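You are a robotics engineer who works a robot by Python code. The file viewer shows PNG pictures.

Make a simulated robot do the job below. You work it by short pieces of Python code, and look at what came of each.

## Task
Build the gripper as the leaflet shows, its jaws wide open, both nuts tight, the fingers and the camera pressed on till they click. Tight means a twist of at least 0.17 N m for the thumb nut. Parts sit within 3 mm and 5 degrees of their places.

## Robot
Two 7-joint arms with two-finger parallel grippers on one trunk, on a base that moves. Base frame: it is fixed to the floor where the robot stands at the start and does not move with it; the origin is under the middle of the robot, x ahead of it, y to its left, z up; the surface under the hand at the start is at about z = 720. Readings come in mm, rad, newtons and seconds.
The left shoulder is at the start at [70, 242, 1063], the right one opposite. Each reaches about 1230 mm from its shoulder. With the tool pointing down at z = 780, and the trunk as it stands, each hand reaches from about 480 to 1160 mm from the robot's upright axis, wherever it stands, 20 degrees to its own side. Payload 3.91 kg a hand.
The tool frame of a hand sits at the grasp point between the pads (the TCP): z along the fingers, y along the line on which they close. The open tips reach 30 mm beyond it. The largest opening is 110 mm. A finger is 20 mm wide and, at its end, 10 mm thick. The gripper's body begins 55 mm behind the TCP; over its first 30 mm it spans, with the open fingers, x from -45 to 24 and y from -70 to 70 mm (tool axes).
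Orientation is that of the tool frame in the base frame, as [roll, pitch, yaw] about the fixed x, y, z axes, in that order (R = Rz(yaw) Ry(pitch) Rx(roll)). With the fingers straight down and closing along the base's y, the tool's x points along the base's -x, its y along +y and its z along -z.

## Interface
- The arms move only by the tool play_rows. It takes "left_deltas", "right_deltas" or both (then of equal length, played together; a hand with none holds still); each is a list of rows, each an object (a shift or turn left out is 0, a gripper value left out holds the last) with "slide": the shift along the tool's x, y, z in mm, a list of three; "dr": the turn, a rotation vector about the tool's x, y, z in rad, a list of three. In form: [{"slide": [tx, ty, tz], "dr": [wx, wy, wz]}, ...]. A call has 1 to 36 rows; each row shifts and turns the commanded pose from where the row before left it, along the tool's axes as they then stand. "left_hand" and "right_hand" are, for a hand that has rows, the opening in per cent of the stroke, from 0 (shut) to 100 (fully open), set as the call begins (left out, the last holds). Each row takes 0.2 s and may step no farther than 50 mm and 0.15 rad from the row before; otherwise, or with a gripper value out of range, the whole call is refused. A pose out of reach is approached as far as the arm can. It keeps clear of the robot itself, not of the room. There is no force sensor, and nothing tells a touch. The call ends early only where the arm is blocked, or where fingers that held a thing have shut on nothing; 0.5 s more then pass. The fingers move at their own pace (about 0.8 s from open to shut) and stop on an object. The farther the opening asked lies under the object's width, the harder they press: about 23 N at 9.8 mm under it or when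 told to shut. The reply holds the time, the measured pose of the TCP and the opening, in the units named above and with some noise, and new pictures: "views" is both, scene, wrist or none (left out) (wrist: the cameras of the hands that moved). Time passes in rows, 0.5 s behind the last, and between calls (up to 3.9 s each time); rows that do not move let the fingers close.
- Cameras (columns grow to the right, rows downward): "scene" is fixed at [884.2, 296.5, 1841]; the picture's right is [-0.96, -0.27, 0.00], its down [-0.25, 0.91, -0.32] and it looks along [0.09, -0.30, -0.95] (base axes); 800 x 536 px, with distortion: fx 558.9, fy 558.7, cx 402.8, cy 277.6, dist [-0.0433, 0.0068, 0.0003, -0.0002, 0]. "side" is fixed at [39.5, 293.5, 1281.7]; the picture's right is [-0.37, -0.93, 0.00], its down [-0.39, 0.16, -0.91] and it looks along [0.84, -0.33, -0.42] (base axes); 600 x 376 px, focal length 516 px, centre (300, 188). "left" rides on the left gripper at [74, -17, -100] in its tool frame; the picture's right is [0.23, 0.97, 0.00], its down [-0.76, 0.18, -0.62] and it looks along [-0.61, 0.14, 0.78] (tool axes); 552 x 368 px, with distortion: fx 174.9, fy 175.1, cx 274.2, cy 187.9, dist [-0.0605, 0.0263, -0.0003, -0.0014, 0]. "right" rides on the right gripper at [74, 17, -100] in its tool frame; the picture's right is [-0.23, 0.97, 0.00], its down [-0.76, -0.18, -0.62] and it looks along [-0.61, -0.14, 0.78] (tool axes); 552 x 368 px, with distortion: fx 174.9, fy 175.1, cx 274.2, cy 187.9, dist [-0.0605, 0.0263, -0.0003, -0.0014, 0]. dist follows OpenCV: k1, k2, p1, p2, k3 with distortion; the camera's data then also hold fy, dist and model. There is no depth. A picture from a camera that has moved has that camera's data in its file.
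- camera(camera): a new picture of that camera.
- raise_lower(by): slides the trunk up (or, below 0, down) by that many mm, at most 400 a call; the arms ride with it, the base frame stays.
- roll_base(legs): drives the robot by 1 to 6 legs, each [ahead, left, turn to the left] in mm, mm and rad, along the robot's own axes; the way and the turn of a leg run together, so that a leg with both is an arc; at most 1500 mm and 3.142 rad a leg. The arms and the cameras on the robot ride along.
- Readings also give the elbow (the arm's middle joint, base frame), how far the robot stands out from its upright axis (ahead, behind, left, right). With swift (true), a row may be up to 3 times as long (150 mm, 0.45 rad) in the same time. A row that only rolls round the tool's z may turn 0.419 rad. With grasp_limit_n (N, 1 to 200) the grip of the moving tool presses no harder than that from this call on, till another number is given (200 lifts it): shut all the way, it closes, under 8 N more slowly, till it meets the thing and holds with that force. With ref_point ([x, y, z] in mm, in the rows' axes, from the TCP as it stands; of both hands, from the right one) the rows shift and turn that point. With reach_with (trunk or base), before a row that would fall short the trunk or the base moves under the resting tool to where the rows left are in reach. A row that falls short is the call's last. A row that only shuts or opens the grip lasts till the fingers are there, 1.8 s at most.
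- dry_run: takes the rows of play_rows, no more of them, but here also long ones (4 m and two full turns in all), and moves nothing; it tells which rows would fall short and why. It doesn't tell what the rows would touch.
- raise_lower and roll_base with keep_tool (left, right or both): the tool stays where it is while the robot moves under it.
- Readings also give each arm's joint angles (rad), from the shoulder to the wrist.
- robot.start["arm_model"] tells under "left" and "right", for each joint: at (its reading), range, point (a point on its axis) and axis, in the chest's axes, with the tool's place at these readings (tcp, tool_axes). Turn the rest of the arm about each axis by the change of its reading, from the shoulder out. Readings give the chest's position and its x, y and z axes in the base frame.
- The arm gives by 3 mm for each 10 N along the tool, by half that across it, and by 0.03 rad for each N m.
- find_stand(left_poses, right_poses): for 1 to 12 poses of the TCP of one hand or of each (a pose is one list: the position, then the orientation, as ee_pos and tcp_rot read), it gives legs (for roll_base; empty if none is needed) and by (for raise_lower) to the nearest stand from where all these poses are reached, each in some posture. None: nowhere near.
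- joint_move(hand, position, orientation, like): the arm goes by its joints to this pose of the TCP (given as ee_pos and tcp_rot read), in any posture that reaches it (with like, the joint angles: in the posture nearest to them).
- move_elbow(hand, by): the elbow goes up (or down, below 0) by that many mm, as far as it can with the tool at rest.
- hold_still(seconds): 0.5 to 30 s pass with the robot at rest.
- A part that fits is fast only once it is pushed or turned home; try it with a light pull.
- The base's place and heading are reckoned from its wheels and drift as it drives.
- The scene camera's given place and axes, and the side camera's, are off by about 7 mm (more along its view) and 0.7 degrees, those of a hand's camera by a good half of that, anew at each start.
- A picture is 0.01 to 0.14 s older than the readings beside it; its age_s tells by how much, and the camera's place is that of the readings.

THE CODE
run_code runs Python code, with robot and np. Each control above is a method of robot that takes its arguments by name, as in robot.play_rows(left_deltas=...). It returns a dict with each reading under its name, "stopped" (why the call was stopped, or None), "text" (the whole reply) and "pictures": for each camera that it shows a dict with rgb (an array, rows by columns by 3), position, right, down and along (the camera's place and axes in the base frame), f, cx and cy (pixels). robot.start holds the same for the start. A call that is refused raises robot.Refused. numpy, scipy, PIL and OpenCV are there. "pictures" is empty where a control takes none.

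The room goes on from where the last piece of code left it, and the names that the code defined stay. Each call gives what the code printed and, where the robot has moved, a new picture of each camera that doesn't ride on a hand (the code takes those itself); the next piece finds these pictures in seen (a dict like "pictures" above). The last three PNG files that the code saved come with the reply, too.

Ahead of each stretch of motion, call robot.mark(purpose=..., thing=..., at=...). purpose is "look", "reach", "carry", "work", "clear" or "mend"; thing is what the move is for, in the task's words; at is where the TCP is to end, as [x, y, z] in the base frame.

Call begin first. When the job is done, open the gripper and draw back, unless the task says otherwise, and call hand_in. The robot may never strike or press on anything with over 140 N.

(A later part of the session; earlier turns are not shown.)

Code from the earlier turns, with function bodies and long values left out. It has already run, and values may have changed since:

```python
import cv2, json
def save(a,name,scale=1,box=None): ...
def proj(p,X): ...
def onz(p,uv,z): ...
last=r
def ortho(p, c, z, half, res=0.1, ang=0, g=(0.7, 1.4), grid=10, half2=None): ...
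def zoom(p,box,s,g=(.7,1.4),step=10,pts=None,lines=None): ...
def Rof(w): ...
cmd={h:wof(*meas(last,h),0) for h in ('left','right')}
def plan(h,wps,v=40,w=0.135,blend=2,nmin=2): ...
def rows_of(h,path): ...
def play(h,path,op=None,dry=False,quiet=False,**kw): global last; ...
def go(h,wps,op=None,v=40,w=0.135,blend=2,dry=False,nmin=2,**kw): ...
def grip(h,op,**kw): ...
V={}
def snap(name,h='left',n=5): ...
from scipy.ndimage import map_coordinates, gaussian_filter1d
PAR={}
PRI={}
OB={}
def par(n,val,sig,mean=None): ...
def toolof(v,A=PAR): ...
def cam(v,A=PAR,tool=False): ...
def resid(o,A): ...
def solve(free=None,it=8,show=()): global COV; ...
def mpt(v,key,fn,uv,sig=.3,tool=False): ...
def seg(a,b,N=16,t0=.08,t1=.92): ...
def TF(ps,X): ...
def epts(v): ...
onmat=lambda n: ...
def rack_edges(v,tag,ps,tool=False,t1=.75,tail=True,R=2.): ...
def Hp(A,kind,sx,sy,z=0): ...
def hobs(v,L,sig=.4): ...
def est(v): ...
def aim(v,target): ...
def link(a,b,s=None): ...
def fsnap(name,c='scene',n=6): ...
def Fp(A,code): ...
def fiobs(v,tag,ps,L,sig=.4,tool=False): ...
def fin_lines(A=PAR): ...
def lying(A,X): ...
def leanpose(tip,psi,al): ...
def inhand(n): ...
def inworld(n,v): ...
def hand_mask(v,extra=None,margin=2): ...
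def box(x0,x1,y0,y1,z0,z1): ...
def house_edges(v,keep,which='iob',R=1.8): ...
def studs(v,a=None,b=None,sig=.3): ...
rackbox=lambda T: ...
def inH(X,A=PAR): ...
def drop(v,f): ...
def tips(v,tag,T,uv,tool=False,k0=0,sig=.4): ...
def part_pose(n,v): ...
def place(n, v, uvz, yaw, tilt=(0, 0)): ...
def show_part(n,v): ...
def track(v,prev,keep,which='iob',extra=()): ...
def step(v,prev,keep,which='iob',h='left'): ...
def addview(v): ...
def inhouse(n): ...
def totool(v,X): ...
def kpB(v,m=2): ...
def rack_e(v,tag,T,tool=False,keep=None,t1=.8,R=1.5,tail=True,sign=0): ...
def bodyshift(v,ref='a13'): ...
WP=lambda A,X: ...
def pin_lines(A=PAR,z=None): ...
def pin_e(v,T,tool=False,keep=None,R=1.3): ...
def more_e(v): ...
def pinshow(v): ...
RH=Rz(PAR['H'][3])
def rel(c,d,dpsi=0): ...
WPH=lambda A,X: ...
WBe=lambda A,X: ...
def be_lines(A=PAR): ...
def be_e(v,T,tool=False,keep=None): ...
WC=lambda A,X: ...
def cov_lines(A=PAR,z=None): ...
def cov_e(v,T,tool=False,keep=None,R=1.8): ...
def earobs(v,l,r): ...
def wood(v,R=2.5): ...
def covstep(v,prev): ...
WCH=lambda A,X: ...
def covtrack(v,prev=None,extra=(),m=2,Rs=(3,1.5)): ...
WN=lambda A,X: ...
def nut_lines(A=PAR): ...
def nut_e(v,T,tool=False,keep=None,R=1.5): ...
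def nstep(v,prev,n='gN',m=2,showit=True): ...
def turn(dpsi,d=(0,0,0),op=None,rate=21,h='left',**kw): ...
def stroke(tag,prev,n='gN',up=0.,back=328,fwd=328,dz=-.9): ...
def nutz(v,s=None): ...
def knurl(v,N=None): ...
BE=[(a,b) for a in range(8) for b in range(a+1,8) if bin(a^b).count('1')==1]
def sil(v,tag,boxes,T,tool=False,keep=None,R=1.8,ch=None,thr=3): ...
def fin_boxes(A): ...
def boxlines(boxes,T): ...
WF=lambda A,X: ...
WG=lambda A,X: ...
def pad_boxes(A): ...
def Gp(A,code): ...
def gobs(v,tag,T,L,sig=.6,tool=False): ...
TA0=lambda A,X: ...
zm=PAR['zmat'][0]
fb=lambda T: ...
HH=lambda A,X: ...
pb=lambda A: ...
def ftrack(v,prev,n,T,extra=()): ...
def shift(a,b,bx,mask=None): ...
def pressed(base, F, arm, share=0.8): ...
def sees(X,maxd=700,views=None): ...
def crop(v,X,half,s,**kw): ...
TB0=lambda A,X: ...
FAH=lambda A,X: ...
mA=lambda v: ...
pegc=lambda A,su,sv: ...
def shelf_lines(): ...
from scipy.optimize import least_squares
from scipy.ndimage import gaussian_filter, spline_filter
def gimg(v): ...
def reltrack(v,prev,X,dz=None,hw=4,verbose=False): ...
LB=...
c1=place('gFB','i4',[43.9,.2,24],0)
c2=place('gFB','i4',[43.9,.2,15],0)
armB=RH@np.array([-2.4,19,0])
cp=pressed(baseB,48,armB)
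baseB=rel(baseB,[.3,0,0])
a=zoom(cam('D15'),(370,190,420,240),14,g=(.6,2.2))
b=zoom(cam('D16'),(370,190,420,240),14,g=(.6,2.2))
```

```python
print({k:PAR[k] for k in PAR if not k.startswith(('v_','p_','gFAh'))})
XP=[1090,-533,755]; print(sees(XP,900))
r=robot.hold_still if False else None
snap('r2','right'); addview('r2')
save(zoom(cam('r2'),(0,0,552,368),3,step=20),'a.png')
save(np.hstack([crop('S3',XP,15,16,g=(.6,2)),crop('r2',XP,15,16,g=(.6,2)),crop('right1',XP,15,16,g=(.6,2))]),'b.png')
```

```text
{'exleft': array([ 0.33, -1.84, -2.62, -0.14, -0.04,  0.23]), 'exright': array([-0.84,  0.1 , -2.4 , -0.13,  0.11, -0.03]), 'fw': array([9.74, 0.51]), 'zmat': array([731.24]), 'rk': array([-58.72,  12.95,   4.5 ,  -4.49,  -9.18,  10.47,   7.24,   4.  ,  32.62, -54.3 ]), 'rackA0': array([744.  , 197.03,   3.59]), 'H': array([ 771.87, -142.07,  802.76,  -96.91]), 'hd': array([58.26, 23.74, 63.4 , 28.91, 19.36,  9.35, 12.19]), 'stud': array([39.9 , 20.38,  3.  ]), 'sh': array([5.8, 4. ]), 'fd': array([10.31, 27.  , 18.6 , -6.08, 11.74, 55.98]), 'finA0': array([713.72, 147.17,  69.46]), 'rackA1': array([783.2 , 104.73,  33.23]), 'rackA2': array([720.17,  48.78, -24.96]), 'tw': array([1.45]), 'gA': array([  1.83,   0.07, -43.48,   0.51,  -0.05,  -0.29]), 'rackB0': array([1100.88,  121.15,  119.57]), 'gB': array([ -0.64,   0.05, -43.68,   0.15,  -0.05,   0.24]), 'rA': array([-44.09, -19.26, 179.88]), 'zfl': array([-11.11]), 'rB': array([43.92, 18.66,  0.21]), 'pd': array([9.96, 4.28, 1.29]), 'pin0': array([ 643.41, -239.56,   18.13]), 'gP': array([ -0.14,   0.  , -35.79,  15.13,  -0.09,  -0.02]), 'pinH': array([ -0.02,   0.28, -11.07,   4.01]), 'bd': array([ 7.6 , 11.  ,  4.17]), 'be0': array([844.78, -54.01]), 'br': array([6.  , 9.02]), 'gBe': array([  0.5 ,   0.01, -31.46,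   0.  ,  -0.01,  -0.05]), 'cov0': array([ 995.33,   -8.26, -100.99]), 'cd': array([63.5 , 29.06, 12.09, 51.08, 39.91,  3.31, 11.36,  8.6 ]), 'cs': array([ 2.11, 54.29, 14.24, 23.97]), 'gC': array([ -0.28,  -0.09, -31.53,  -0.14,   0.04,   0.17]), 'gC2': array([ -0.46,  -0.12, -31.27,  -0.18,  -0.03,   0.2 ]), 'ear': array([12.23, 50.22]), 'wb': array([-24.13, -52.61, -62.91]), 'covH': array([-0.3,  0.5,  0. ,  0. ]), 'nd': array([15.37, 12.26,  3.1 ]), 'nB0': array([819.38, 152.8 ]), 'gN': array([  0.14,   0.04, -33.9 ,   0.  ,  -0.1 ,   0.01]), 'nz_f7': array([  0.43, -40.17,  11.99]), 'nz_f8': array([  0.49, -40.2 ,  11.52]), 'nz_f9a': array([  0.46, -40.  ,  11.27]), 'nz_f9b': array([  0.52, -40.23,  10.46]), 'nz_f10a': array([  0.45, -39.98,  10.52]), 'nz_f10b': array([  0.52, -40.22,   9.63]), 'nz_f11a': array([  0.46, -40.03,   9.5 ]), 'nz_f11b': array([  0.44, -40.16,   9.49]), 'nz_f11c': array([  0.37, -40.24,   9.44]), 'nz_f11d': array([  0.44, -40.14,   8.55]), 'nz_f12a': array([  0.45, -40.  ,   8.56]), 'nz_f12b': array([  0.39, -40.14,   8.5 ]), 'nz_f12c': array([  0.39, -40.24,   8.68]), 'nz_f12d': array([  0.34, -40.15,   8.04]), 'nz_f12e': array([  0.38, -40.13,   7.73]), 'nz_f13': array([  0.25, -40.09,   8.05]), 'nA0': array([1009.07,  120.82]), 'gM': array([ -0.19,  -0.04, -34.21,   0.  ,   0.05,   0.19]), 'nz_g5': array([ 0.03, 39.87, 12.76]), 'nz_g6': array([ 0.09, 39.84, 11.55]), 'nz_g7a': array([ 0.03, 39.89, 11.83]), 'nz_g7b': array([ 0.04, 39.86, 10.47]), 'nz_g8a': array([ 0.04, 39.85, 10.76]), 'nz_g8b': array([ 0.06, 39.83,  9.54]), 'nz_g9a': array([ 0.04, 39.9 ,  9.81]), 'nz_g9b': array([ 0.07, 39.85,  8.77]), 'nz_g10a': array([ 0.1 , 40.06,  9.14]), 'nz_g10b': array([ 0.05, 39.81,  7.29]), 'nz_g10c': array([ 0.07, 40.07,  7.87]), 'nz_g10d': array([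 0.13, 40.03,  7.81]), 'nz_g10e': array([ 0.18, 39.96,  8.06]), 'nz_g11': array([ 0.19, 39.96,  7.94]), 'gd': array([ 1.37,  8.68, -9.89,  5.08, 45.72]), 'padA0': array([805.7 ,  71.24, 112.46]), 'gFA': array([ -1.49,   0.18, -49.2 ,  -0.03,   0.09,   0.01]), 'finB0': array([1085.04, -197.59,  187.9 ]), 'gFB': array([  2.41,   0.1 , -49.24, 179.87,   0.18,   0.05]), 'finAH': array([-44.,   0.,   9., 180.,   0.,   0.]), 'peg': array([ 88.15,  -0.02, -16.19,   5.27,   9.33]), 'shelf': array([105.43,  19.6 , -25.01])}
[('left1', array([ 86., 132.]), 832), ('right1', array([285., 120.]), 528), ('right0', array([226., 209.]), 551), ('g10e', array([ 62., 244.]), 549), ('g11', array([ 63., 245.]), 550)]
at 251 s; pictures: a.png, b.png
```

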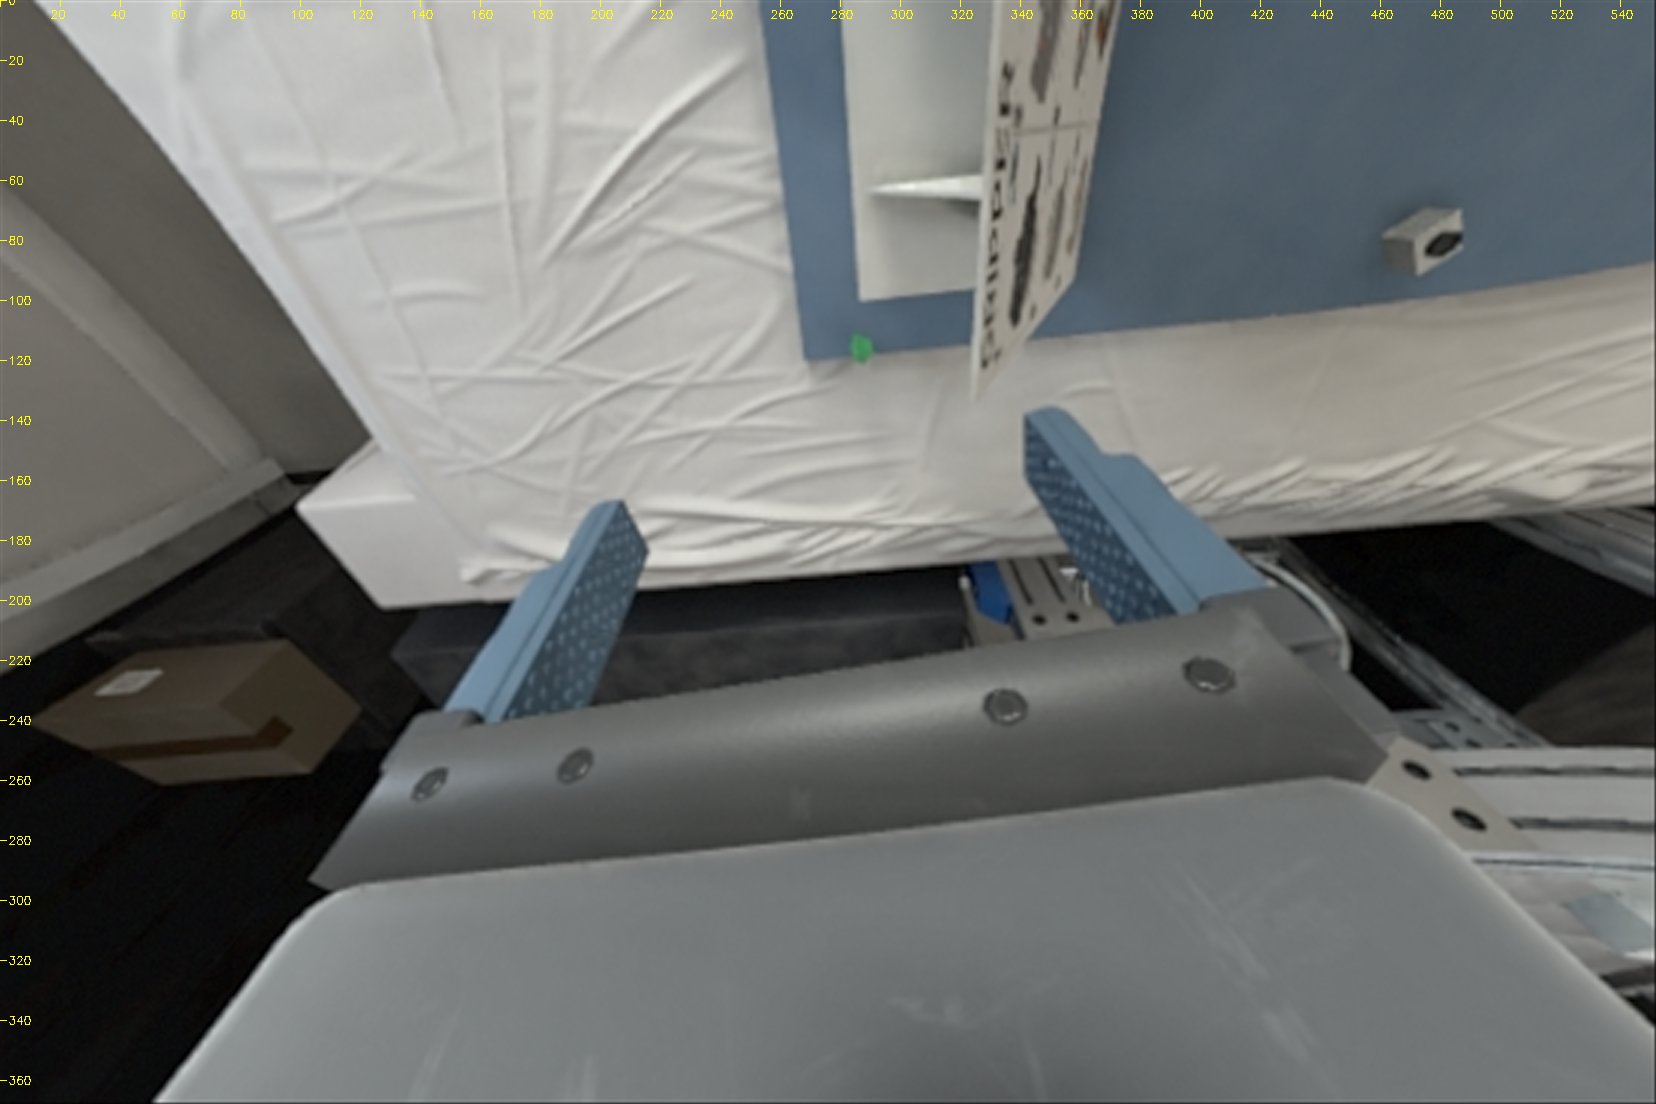

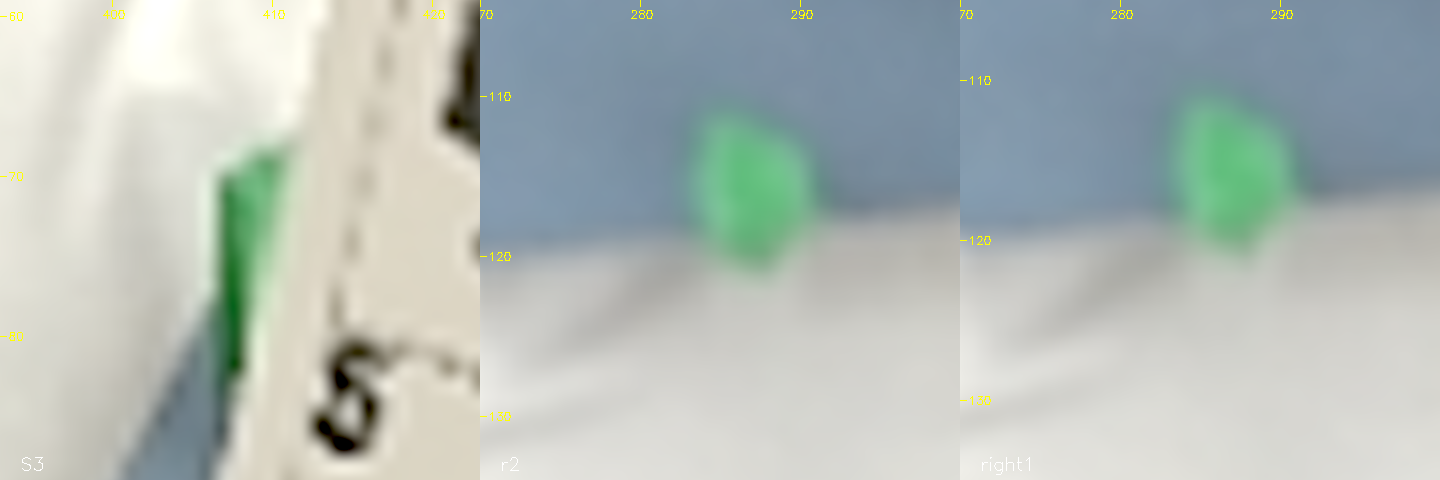

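```python
def render(c,boxes,bx,ss=8,blur=.75):
    x0,y0,x1,y1=bx; m=np.zeros(((y1-y0)*ss,(x1-x0)*ss),np.uint8)
    for B in boxes:
        q=(proj(c,B)-[x0-.5,y0-.5])*ss-.5; cv2.fillConvexPoly(m,cv2.convexHull(np.round(q*16).astype(np.int32)),255,cv2.LINE_AA,4)
    return cv2.resize(gaussian_filter(m.astype(np.float32)/255,blur*ss),(x1-x0,y1-y0),interpolation=cv2.INTER_AREA)
def green(v,bx):
    x0,y0,x1,y1=bx; im=V[v]['f32'][y0:y1,x0:x1]; g=im[...,1]-.5*(im[...,0]+im[...,2]); return g-np.median(g)
bx=(277,105,298,128); res=[]
from scipy.optimize import minimize
for v in ['r2','right1']:
    G=green(v,bx); c=cam(v); p0=np.ravel(onz(c,(286.8,116),zm+23)); out=[]
    for hd_ in range(0,360,15):
        def f(p):
            m=render(c,[TF(np.array([p[0],p[1],zm,hd_]),b) for b in pad_boxes(PAR)],bx,blur=abs(p[2])); k=(m*G).sum()/(m*m).sum(); return ((k*m-G)**2).mean()
        s=p0[:2]+3.7*np.array([np.cos(np.radians(hd_)),np.sin(np.radians(hd_))]); x0=np.r_[s,.8]
        r=minimize(f,x0,method='Nelder-Mead',options={'initial_simplex':x0+np.vstack([np.zeros(3),np.diag([1.5,1.5,.2])]),'xatol':.05,'fatol':.01}); out.append((hd_,round(r.fun,2),r.x.round(1)))
    print(v); [print(o) for o in out]
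save(np.hstack([crop('S3',XP,15,16,g=(.6,2)),crop('right0',XP,15,16,g=(.6,1.4)),crop('left1',XP,15,16,g=(.6,1.4))]),'b.png')
save(np.hstack([crop('g10e',XP,30,12,g=(.6,1.4)),crop('r2',XP,10,36,g=(1,1.4))]),'a.png')
```

```text
r2
(0, np.float64(2.83), array([1085.2, -527.5,    1.3]))
(15, np.float64(1.8), array([1085.3, -527. ,    1.3]))
(30, np.float64(1.56), array([1085.4, -526.3,    1.2]))
(45, np.float64(2.21), array([1085.3, -525.4,    1.2]))
(60, np.float64(3.78), array([1084.7, -524.5,    1.3]))
(75, np.float64(5.61), array([1083.7, -524. ,    1.6]))
(90, np.float64(6.94), array([1082.3, -523.5,    1.8]))
(105, np.float64(5.19), array([1081. , -523.7,    1.6]))
(120, np.float64(2.91), array([1080. , -524.4,    1.4]))
(135, np.float64(1.33), array([1079.5, -525.3,    1.2]))
(150, np.float64(1.23), array([1079.3, -526.3,    1.2]))
(165, np.float64(2.1), array([1079.3, -527. ,    1.2]))
(180, np.float64(3.37), array([1079.6, -527.5,    1.3]))
(195, np.float64(4.5), array([1079.4, -527.9,    1.4]))
(210, np.float64(4.69), array([1079.2, -528.6,    1.4]))
(225, np.float64(3.85), array([1079.5, -529.6,    1.3]))
(240, np.float64(3.73), array([1080.2, -530.5,    1.4]))
(255, np.float64(4.58), array([1081.2, -531.3,    1.5]))
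(270, np.float64(5.87), array([1082.3, -531.6,    1.7]))
(285, np.float64(4.5), array([1083.5, -531. ,    1.6]))
(300, np.float64(3.43), array([1084.5, -530.4,    1.4]))
(315, np.float64(3.49), array([1085.2, -529.6,    1.3]))
(330, np.float64(4.14), array([1085.5, -528.5,    1.4]))
(345, np.float64(4.15), array([1085.4, -527.9,    1.4]))
right1
(0, np.float64(2.95), array([1083.8, -526.6,    1.3]))
(15, np.float64(2.02), array([1083.9, -526.1,    1.2]))
(30, np.float64(1.99), array([1084. , -525.4,    1.2]))
(45, np.float64(2.74), array([1083.8, -524.5,    1.2]))
(60, np.float64(4.31), array([1083.2, -523.7,    1.4]))
(75, np.float64(6.08), array([1082.3, -523. ,    1.5]))
(90, np.float64(7.37), array([1080.9, -522.6,    1.7]))
(105, np.float64(5.5), array([1079.6, -522.8,    1.6]))
(120, np.float64(3.13), array([1078.7, -523.5,    1.3]))
(135, np.float64(1.59), array([1078. , -524.4,    1.2]))
(150, np.float64(1.61), array([1077.8, -525.4,    1.2]))
(165, np.float64(2.69), array([1077.9, -526.1,    1.2]))
(180, np.float64(4.03), array([1078.1, -526.6,    1.3]))
(195, np.float64(5.05), array([1078. , -526.9,    1.4]))
(210, np.float64(5.08), array([1077.8, -527.7,    1.4]))
(225, np.float64(4.13), array([1078. , -528.7,    1.3]))
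(240, np.float64(3.99), array([1078.7, -529.7,    1.3]))
(255, np.float64(4.9), array([1079.8, -530.4,    1.5]))
(270, np.float64(6.3), array([1080.9, -530.7,    1.7]))
(285, np.float64(5.0), array([1082.1, -530.1,    1.5]))
(300, np.float64(3.97), array([1083.1, -529.5,    1.4]))
(315, np.float64(3.98), array([1083.8, -528.7,    1.3]))
(330, np.float64(4.5), array([1084.1, -527.7,    1.3]))
(345, np.float64(4.37), array([1083.9, -527. ,    1.3]))
at 251 s; pictures: b.png, a.png
```

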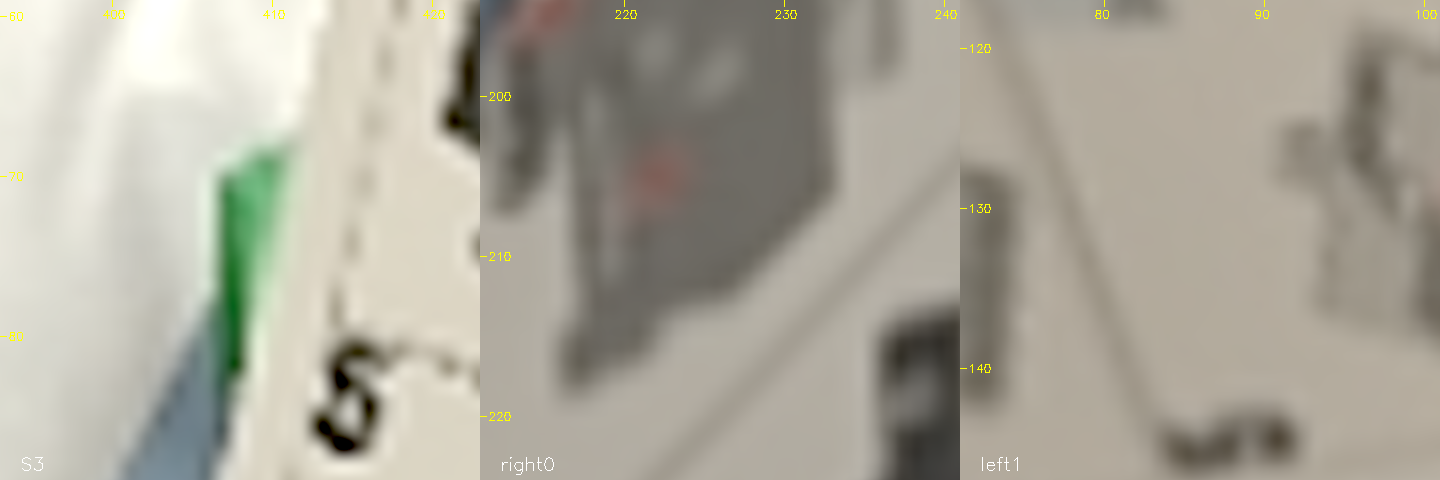

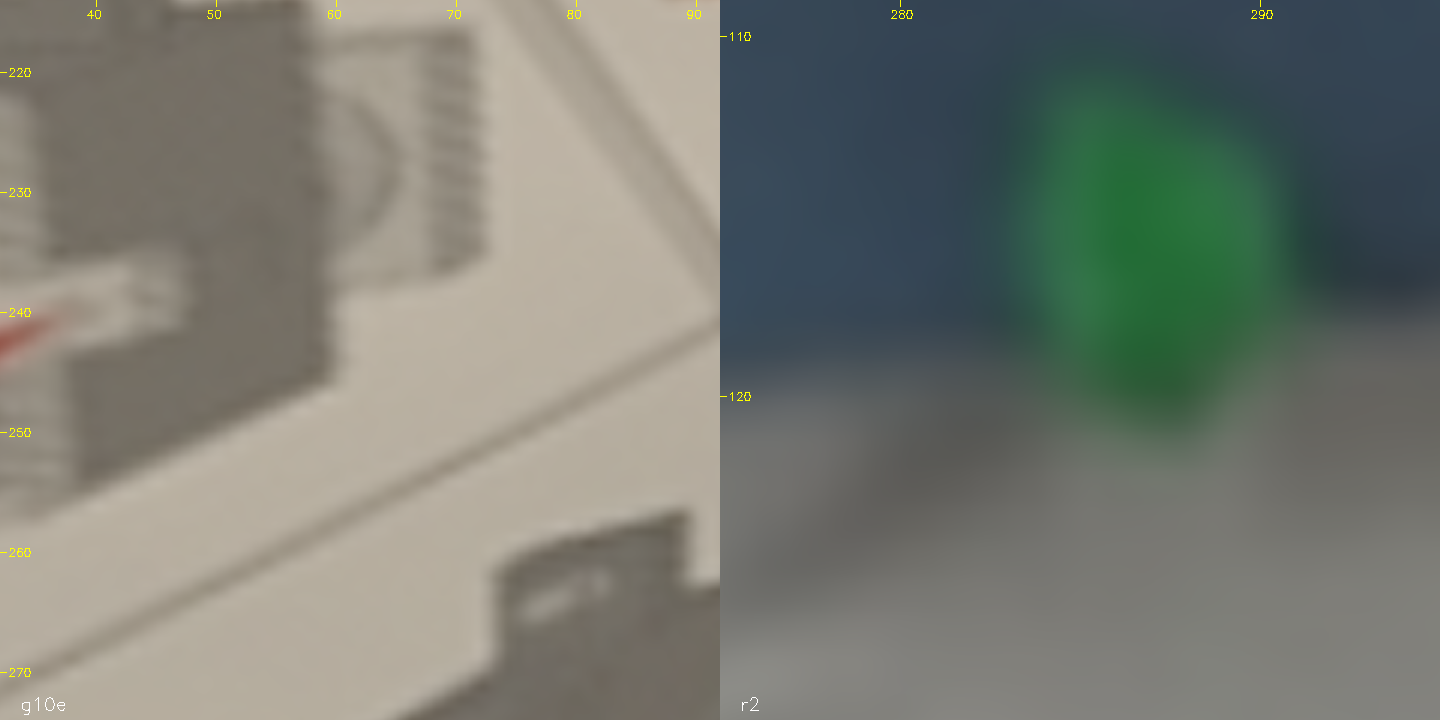

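```python
am=robot.start['arm_model']; print(am['right']); print(last['right_joint angles'],last['chest position'],[k for k in last])
def lean(p,psi,al):
    # TCP at p, tool leaning by al towards its camera's side (about the closing axis)
    a=np.radians(psi+90); return np.array([p[0],p[1],p[2],psi,-al*np.cos(a),-al*np.sin(a)])
w=lean([0,0,0],50,20); print(-Rof(w)[:,2],Rof(w)[:,1])
def longrows(h,wps):
    return rows_of(h,np.array(wps))
for psi,al in [(50,20),(-130,-20)]:
    tip=np.array([1082,-528,770]); w=lean(tip,psi,al); w[:3]=tip-Rof(w)[:,2]*30
    up=w.copy(); up[:3]+=[50,-70,250]
    path=plan('right',[up,w],v=45,w=.14); print(psi,al,len(path)); print(robot.dry_run(right_deltas=rows_of('right',path[:36]))['text'])
```

```text
{'at': [1.42367, 0.81821, -1.04196, 1.63415, -1.65946, 1.98985, -2.37312], 'range': [[-1.15192, 2.96706], [-0.40143, 2.56563], [-2.56563, 2.56563], [0.03491, 2.51327], [-2.86234, 2.86234], [-2.00713, 2.00713], [-3.00197, 3.00197]], 'point': [[59.6, -155.8, 1.3], [59.6, -242.4, 1.4], [169.5, -360.8, -13.8], [451.5, -615.2, -33.9], [581.9, -539.4, 30.5], [802.2, -323.8, 172.6], [803.3, -323.8, 117.6]], 'axis': [[0.0, -1.0, 0.0001], [-0.1369, -0.0001, -0.9906], [0.6771, -0.7299, -0.0935], [-0.2466, -0.3448, 0.9057], [0.6491, 0.6352, 0.4186], [-0.695, 0.7189, -0.0134], [0.0186, -0.0006, -0.9998]], 'slides': [False, False, False, False, False, False, False], 'tcp': [805.8, -323.9, -17.4], 'tool_axes': [[-0.9998, 0.0, -0.0186], [0.0, 1.0, -0.0006], [0.0186, -0.0006, -0.9998]]}
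[1.428, 0.822, -1.045, 1.639, -1.655, 1.99, -2.37] [192.8, -229.1, 1191.7] ['stopped', 'text', 'time_s', 'left_ee_pos', 'left_tcp_rot', 'left_gripper_width', 'left_joint angles', 'left_elbow', 'right_ee_pos', 'right_tcp_rot', 'right_gripper_width', 'right_joint angles', 'right_elbow', "left joints allow a turn about the tool's z of", 'trunk travel left (down, up)', 'robot x, y, heading', 'stands out', 'chest position', 'chest axes', 'pictures']
[-0.22 -0.26  0.94] [-0.77  0.64 -0.  ]
50 20 15
right hand would fall short: row 5, 6, 7, 8, 9 (row 5: joint 7 at its end (1 is at the shoulder); short by 3.0 mm and 0.017 rad; another posture of the arm reaches the last pose; with reach_with the robot looks for a place from which the rows are in reach)
-130 -20 25
every row is in reach
at 251 s; pictures: scene, side
```

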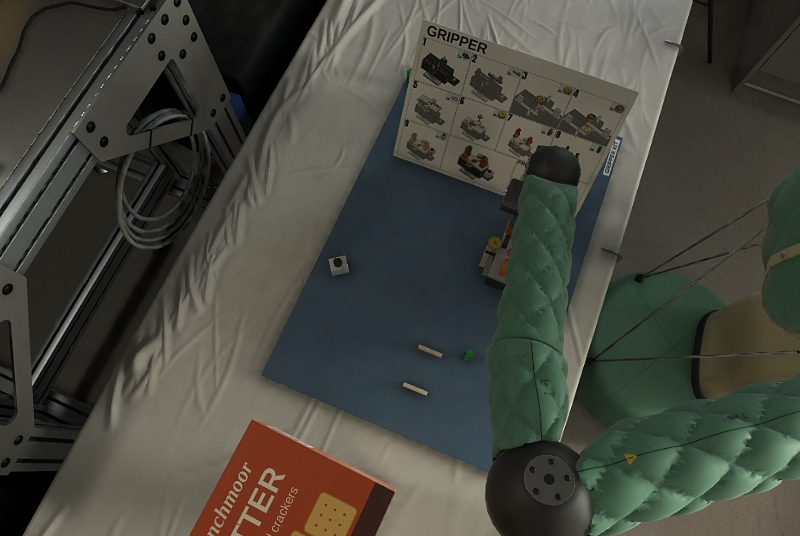

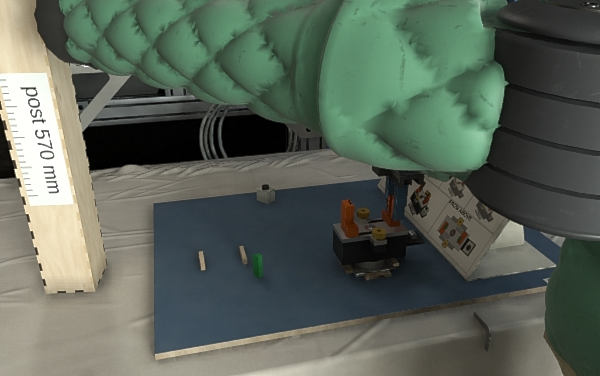

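```python
c=rel(baseB,[1.1,0,.2]); robot.mark(purpose='work',thing='jaws',at=[float(x) for x in c[:3]])
go('left',[c],v=2,blend=1)
snap('i8'); addview('i8'); reltrack('i8','i7',LB,dz=0); show_part('gFB','i8')
robot.mark(purpose='clear',thing='second finger',at=[float(c[0]),float(c[1]),float(c[2]+60)])
grip('left',35)
snap('i9'); addview('i9'); reltrack('i9','i8',LB,dz=0)
TP0=lambda A,X:TF(onmat('padA0')(A),X)
p=TP0(PAR,np.array([-4.26,0,0])); tgt=np.array([p[0],p[1],zm+45.72+30+10,PAR['padA0'][2]-90,0,0]); c=aim('h12',tgt); print(c)
c0=cmd['left'].copy(); w1=rel(c0,[0,0,68]); w2=c0*.45+c*.55; w2[2]=w1[2]; w3=c.copy(); w3[2]+=25
P=plan('left',[w1,w2,w3,c],v=[18,36,30,14]); print(np.c_[inH(P[:,:3]),P[:,3]].round())
```

```text
t 251.5 left meas [ 766.4  -188.2   859.9    83.11    0.08   -0.27] err [-0.22  0.86 -2.84 -0.22  0.13 -0.03] w 23.5 stop None
   q [1.637, 0.583, -1.934, 2.149, -1.721, 1.267, -0.117] elbow [718.6, 285.0, 1209.7] chest [192.5, -229.3, 1191.9]
i8 n 11 rms px 0.24 moved [-0.37 -1.34  0.04] asked [-0.13 -1.09 -2.4 ] +- [0.09 0.11 0.16]
  est [ 766.27 -189.13  860.97   83.07    0.08   -0.24] est-cmd [-0.35 -0.07 -1.78 -0.27  0.12  0.01]
gFB i8 uvz [44.89  0.2   8.97] yaw -0.15 z axis (deg) [ 0.05 -0.05]
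t 252.3 left meas [ 766.1  -188.2   859.7    83.05    0.2    -0.29] err [-0.52  0.86 -3.04 -0.28  0.24 -0.04] w 34.3 stop None
   q [1.637, 0.583, -1.936, 2.149, -1.723, 1.269, -0.117] elbow [718.6, 285.0, 1209.7] chest [192.3, -229.4, 1191.9]
i9 n 10 rms px 0.13 moved [-0.14 -0.08 -0.06] asked [0. 0. 0.] +- [0.09 0.12 0.2 ]
  est [ 766.14 -189.21  860.91   83.01    0.18   -0.27] est-cmd [-0.48 -0.15 -1.84 -0.32  0.23 -0.03]
[807.71  67.2  818.08  22.62  -0.15   0.16]
[[  47.    0.   65.   83.]
 [  47.    0.   78.   83.]
 [  47.    0.   95.   83.]
 [  47.    0.  113.   83.]
 [  36.    1.  125.   81.]
 [  10.    2.  128.   75.]
 [ -23.    3.  128.   67.]
 [ -55.    4.  128.   59.]
 [ -86.    6.  125.   52.]
 [-113.    7.  114.   46.]
 [-137.    8.   97.   40.]
 [-161.    8.   79.   35.]
 [-184.    9.   61.   29.]
 [-204.   10.   44.   25.]
 [-212.   10.   29.   23.]
 [-212.   10.   19.   23.]
 [-212.   10.   15.   23.]]
at 252 s; pictures: scene, side
```

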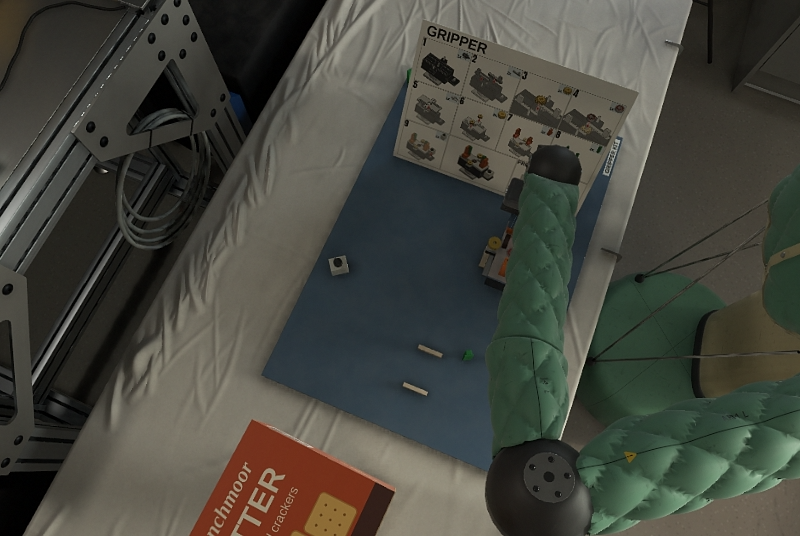

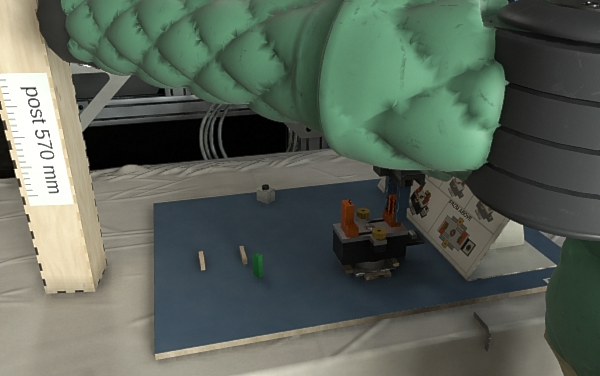

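```python
robot.mark(purpose='reach',thing='first pad',at=[float(tgt[0]),float(tgt[1]),float(zm+68.7)])
play('left',P)
snap('j1'); addview('j1'); PAR['v_j1'][:3]=toolof('h12')[0]+V['j1']['cmd'][:3]-V['h12']['cmd'][:3]-V['j1']['t0']; link('h1','j1',.6)
for R_ in (4,2,1.5):
    sil('j1','padA',pad_boxes,TP0,keep=hand_mask('j1'),R=R_); solve(free=['v_j1','padA0'],it=4)
print(est('j1'),est('j1')-cmd['left'],PAR['padA0'],COV)
save(np.hstack([zoom(cam('j1'),(250,115,310,175),12,lines=boxlines(pad_boxes,TP0),pts=epts('j1')),zoom(cam('j1'),(250,115,310,175),12)]),'a.png')
fsnap('S5','scene'); fsnap('D17','side')
par('finBH',[44.9,0.2,9,0,0,0],[1,1,.5,1,1,1]); FBH=lambda A,X:TF(A['H'],TF(A['finBH'],X))
save(np.hstack([zoom(cam('S5'),(475,200,550,300),9,g=(.6,2)),zoom(cam('S5'),(475,200,550,300),9,g=(.6,2),lines=boxlines(fin_boxes,FAH)+boxlines(fin_boxes,FBH))]),'b.png')
```

```text
t 256.6 left meas [809.8   66.7  814.5   22.49   0.19   0.08] err [ 2.09 -0.5  -3.58 -0.12  0.34 -0.08] w 34.3 stop None
   q [1.656, 1.023, -2.058, 2.103, -1.759, 1.192, -1.644] elbow [556.4, 463.9, 1204.2] chest [190.4, -227.3, 1192.4]
[809.09  66.96 815.86  22.58   0.22   0.07] [ 1.38 -0.23 -2.22 -0.04  0.37 -0.09] [805.71  71.24 112.45] {'padA0': array([0.06, 0.05, 0.52]), 'v_j1': array([0.26, 0.22, 0.45, 0.08, 0.08, 0.08])}
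at 257 s; pictures: scene, side, a.png, b.png
```

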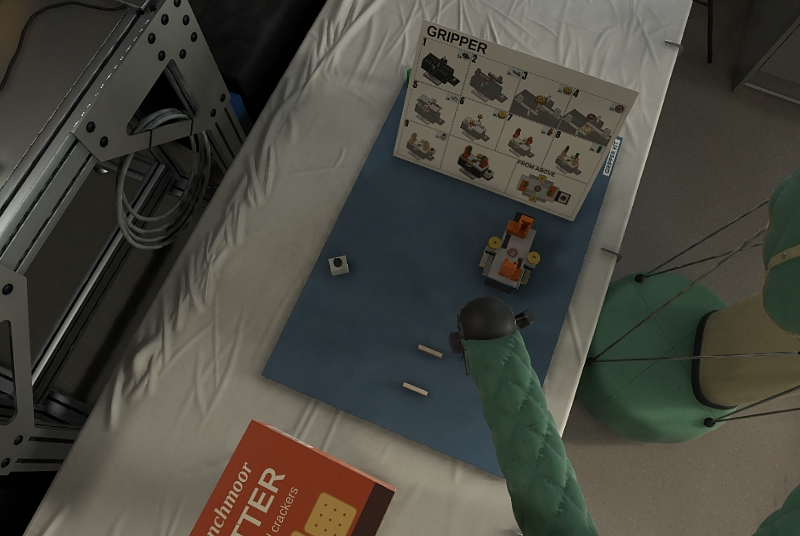

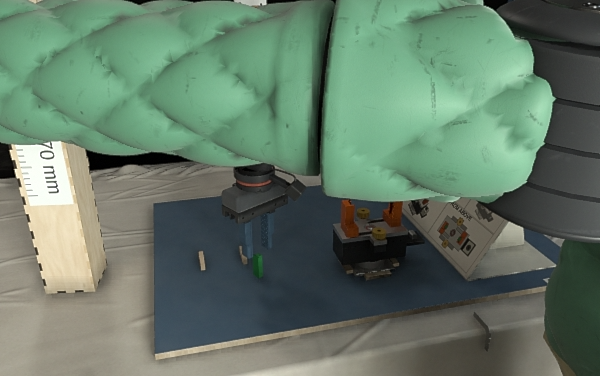

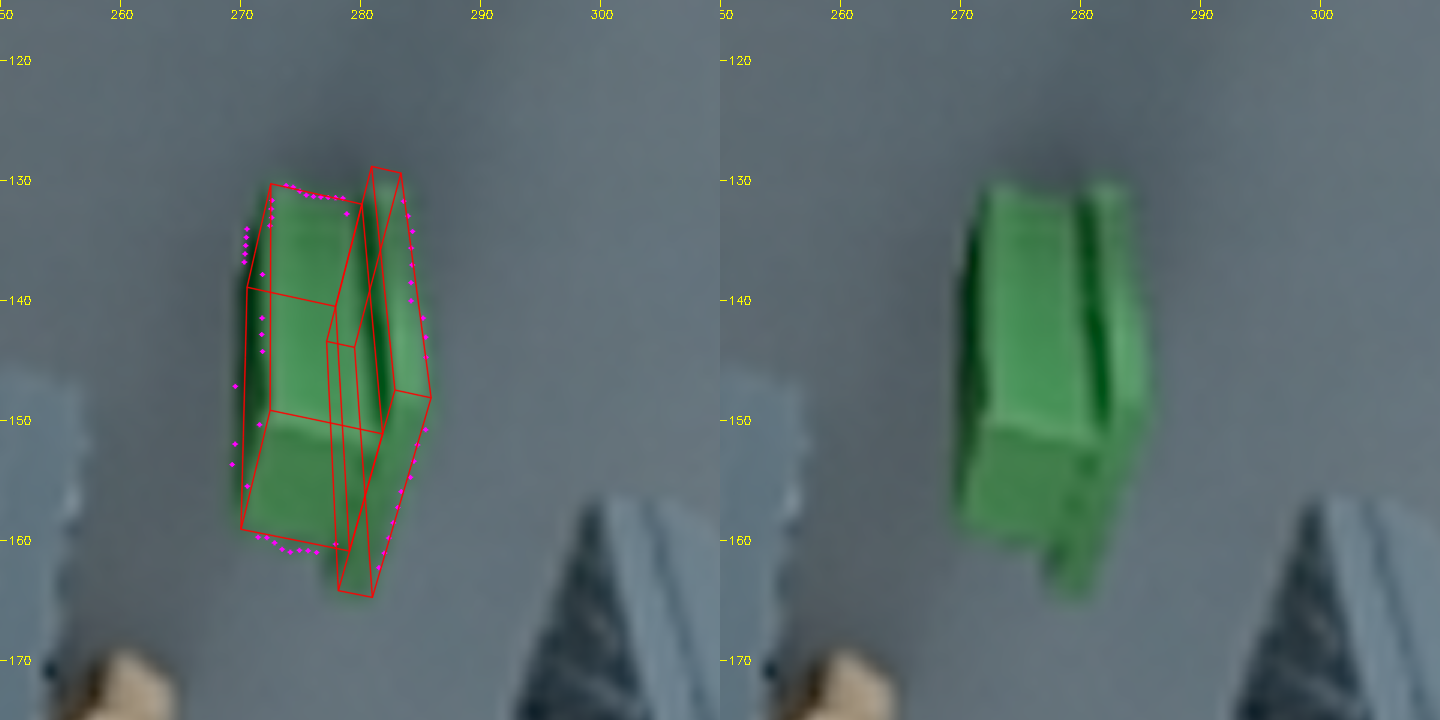

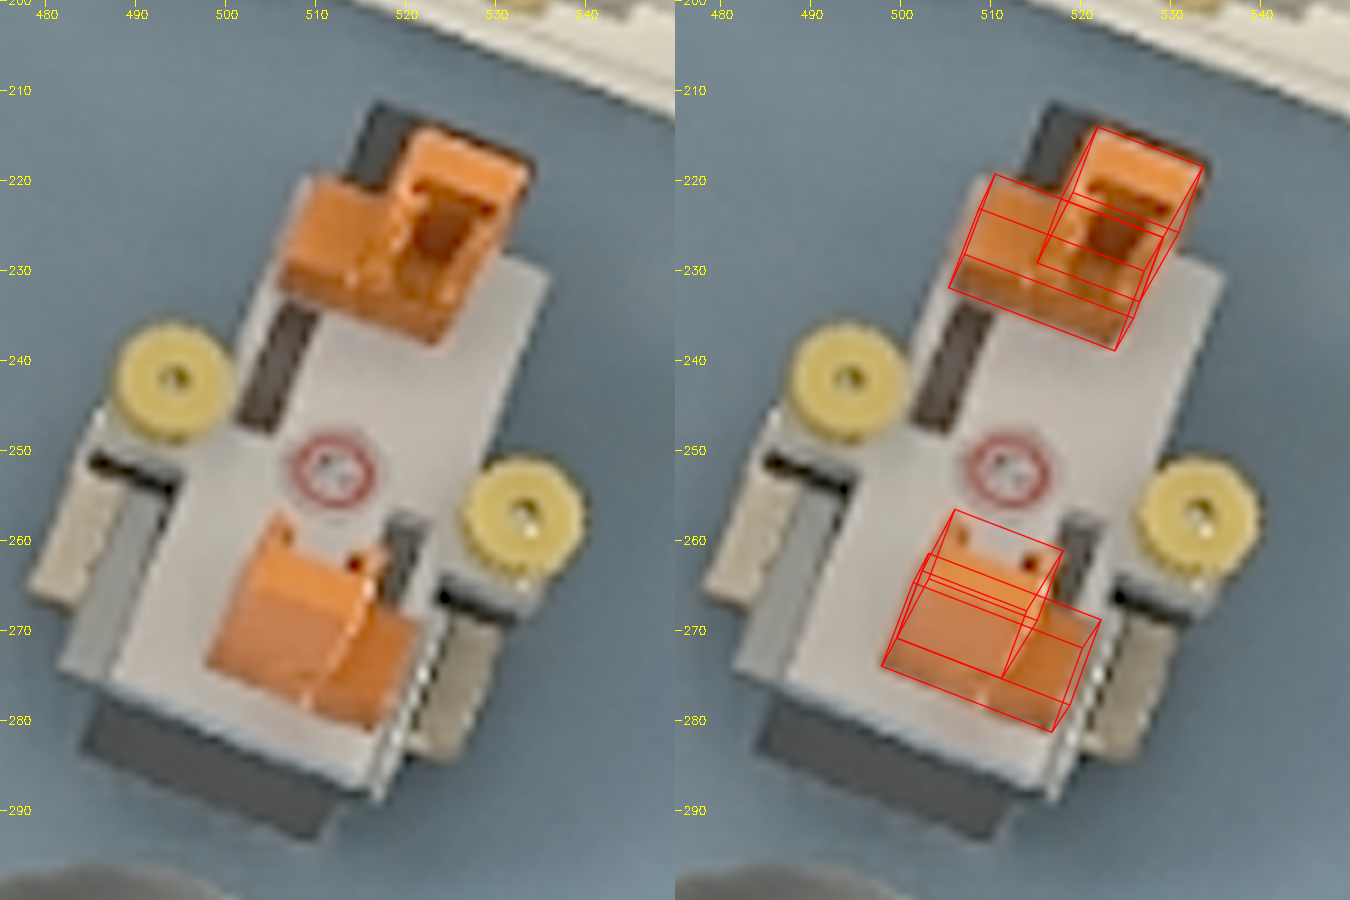

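```python
GCH=[-.5,1,-.5]
def padtop(v,tag,T,tool=False,keep=None,R=1.5):
    # near top edge of the rib (inner edge)
    c=cam(v,PAR,tool); 
for R_ in (2,1.5):
    sil('j1','padA',pad_boxes,TP0,keep=hand_mask('j1'),R=R_,ch=GCH); solve(free=['v_j1','padA0'],it=4)
print(est('j1'),est('j1')-cmd['left'],PAR['padA0'])
p=TP0(PAR,np.array([-4.26,0,0])); tgt=np.array([p[0],p[1],zm+45.72-7+30,PAR['padA0'][2]-90,0,0]); c=aim('j1',tgt); c[4:6]=(c[4:6]+cmd['left'][4:6])/2; print(tgt,c)
go('left',[c],op=22,v=7)
snap('j2'); addview('j2'); link('j1','j2'); PAR['v_j2'][:3]=toolof('j1')[0]+V['j2']['cmd'][:3]-V['j1']['cmd'][:3]-V['j2']['t0']
for R_ in (2.5,1.5):
    sil('j2','padA',pad_boxes,TP0,keep=hand_mask('j2',margin=1),R=R_,ch=GCH); solve(free=['v_j1','v_j2','padA0'],it=4)
print(est('j2'),est('j2')-tgt,PAR['padA0'],COV)
save(np.hstack([zoom(cam('j2'),(250,125,310,185),12,lines=boxlines(pad_boxes,TP0),pts=epts('j2')),zoom(cam('j2'),(250,125,310,185),12)]),'a.png')
def handlines(v):
    t,R=toolof(v); w=V[v]['w']; return [(seg(B[a],B[b],4,0,1))@R.T+t for B in [box(-10,10,s*w/2,s*(w/2+10),0,30) for s in (1,-1)] for a,b in BE]
fsnap('D18','side'); save(np.hstack([zoom(cam('D18'),(235,235,285,285),14,g=(.6,2)),zoom(cam('D18'),(235,235,285,285),14,g=(.6,2),lines=boxlines(pad_boxes,TP0)+handlines('j2'))]),'b.png')
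```

```text
[809.12  66.89 815.9   22.58   0.21   0.07] [ 1.41 -0.31 -2.18 -0.04  0.36 -0.09] [805.71  71.24 112.45]
[807.34  67.3  799.96  22.45   0.     0.  ] [805.93  67.61 802.14  22.49  -0.25   0.13]
t 257.9 left meas [807.1   67.1  798.3   22.09  -0.39  -0.04] err [ 1.17 -0.51 -3.84 -0.39 -0.14 -0.16] w 21.6 stop None
   q [1.63, 1.019, -2.061, 2.094, -1.778, 1.168, -1.649] elbow [559.8, 460.1, 1190.7] chest [190.4, -227.3, 1192.4]
[807.38  66.19 799.25  22.08  -0.4    0.02] [ 0.04 -1.12 -0.7  -0.37 -0.4   0.02] [805.7   71.24 112.67] {'padA0': array([0.06, 0.05, 0.49]), 'v_j1': array([0.22, 0.2 , 0.39, 0.08, 0.08, 0.08]), 'v_j2': array([0.24, 0.2 , 0.43, 0.08, 0.08, 0.08])}
at 258 s; pictures: scene, side, a.png, b.png
```

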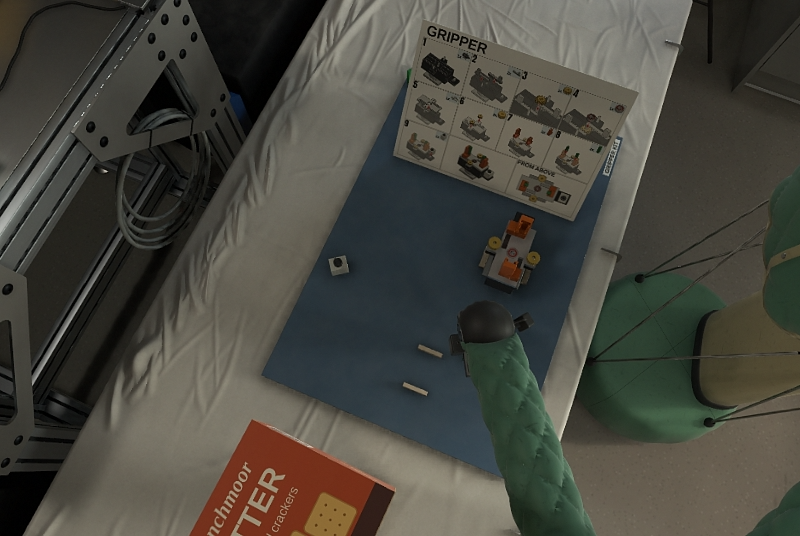

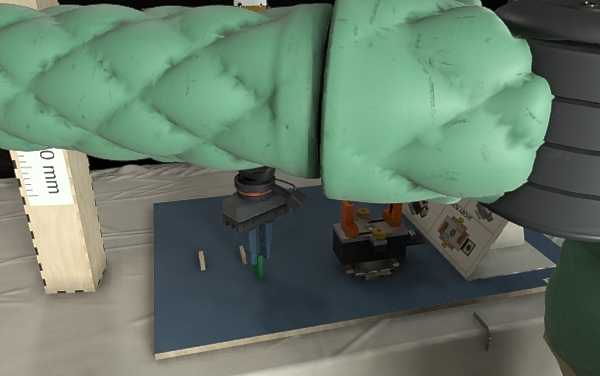

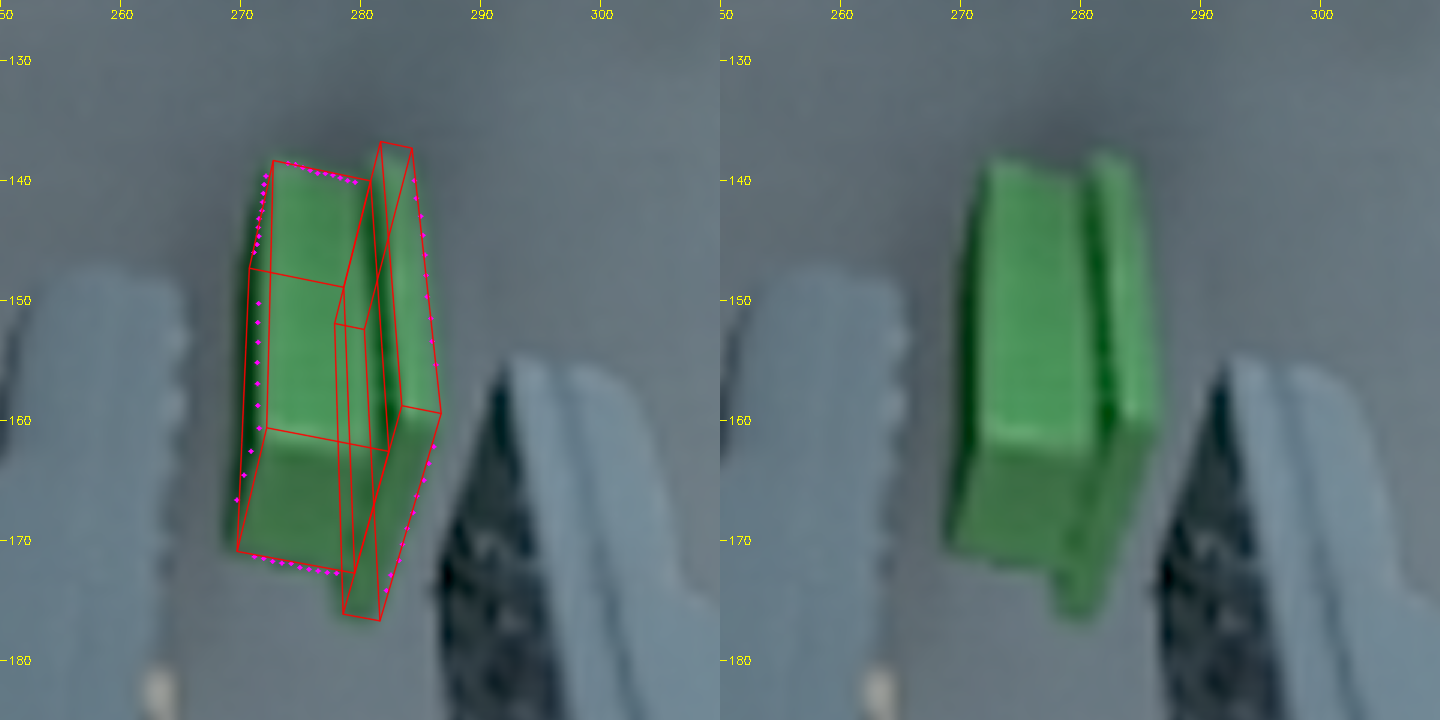

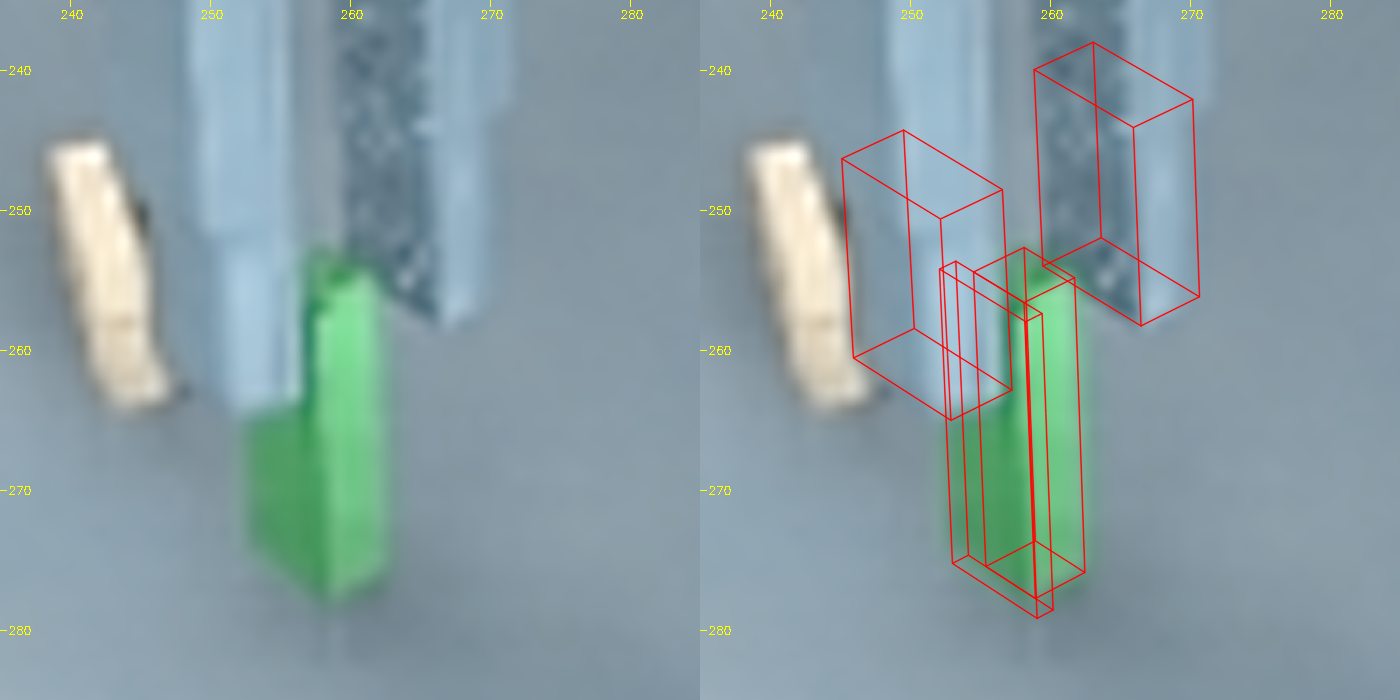

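```python
grip('left',0)
snap('j3'); addview('j3'); link('j2','j3',.2); PAR['v_j3'][:3]=toolof('j2')[0]-V['j3']['t0']
par('gGA',[0,4.26,-68,90,0,0],[2,.3,2,.5,.4,.4]); TGA=inhand('gGA')
OB[('c','matGA')]={'raw':lambda A:(inworld('gGA','j3')(A,np.array([[-4,6,0],[-4,-6,0.]]))[:,2]-A['zmat'][0])/.05}
for R_ in (2,1.5):
    sil('j3','padA',pad_boxes,TGA,tool=True,keep=hand_mask('j3',margin=0),R=R_,ch=GCH); solve(free=['v_j3','gGA'],it=4,show=['gGA'])
save(np.hstack([zoom(cam('j3',tool=True),(250,125,310,185),12,lines=boxlines(pad_boxes,TGA),pts=epts('j3')),zoom(cam('j3'),(250,125,310,185),12)]),'a.png')
fsnap('D19','side'); save(np.hstack([zoom(cam('D19'),(235,235,285,285),14,g=(.6,2)),zoom(cam('D19'),(235,235,285,285),14,g=(.6,2),lines=boxlines(pad_boxes,inworld('gGA','j3')))]),'b.png')
# slot shape from the close pictures of the fingers
ims=[]
for v,T,hd_ in [('h2',TA0,PAR['finA0'][2]),('i2',TB0,PAR['finB0'][2]),('i1',TB0,PAR['finB0'][2])]:
    o=T(PAR,np.zeros(3)); ims.append(ortho(cam(v),o,zm+56,14,.06,hd_,g=(.6,2),grid=2))
save(np.hstack(ims),'c.png')
```

```text
t 258.7 left meas [806.3   67.8  800.3   22.09  -0.44   0.07] err [ 0.37  0.19 -1.84 -0.39 -0.18 -0.06] w 11.0 stop None
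   q [1.632, 1.021, -2.061, 2.094, -1.777, 1.169, -1.653] elbow [558.8, 459.5, 1196.6] chest [190.4, -227.3, 1192.4]
gGA [  0.59   4.39 -68.08  89.98  -0.1   -0.16] +- [0.29 0.18 0.2  0.49 0.36 0.25]
gGA [  0.6    4.41 -68.07  89.98  -0.09  -0.15] +- [0.29 0.18 0.2  0.49 0.36 0.25]
at 259 s; pictures: scene, side, a.png, b.png, c.png
```

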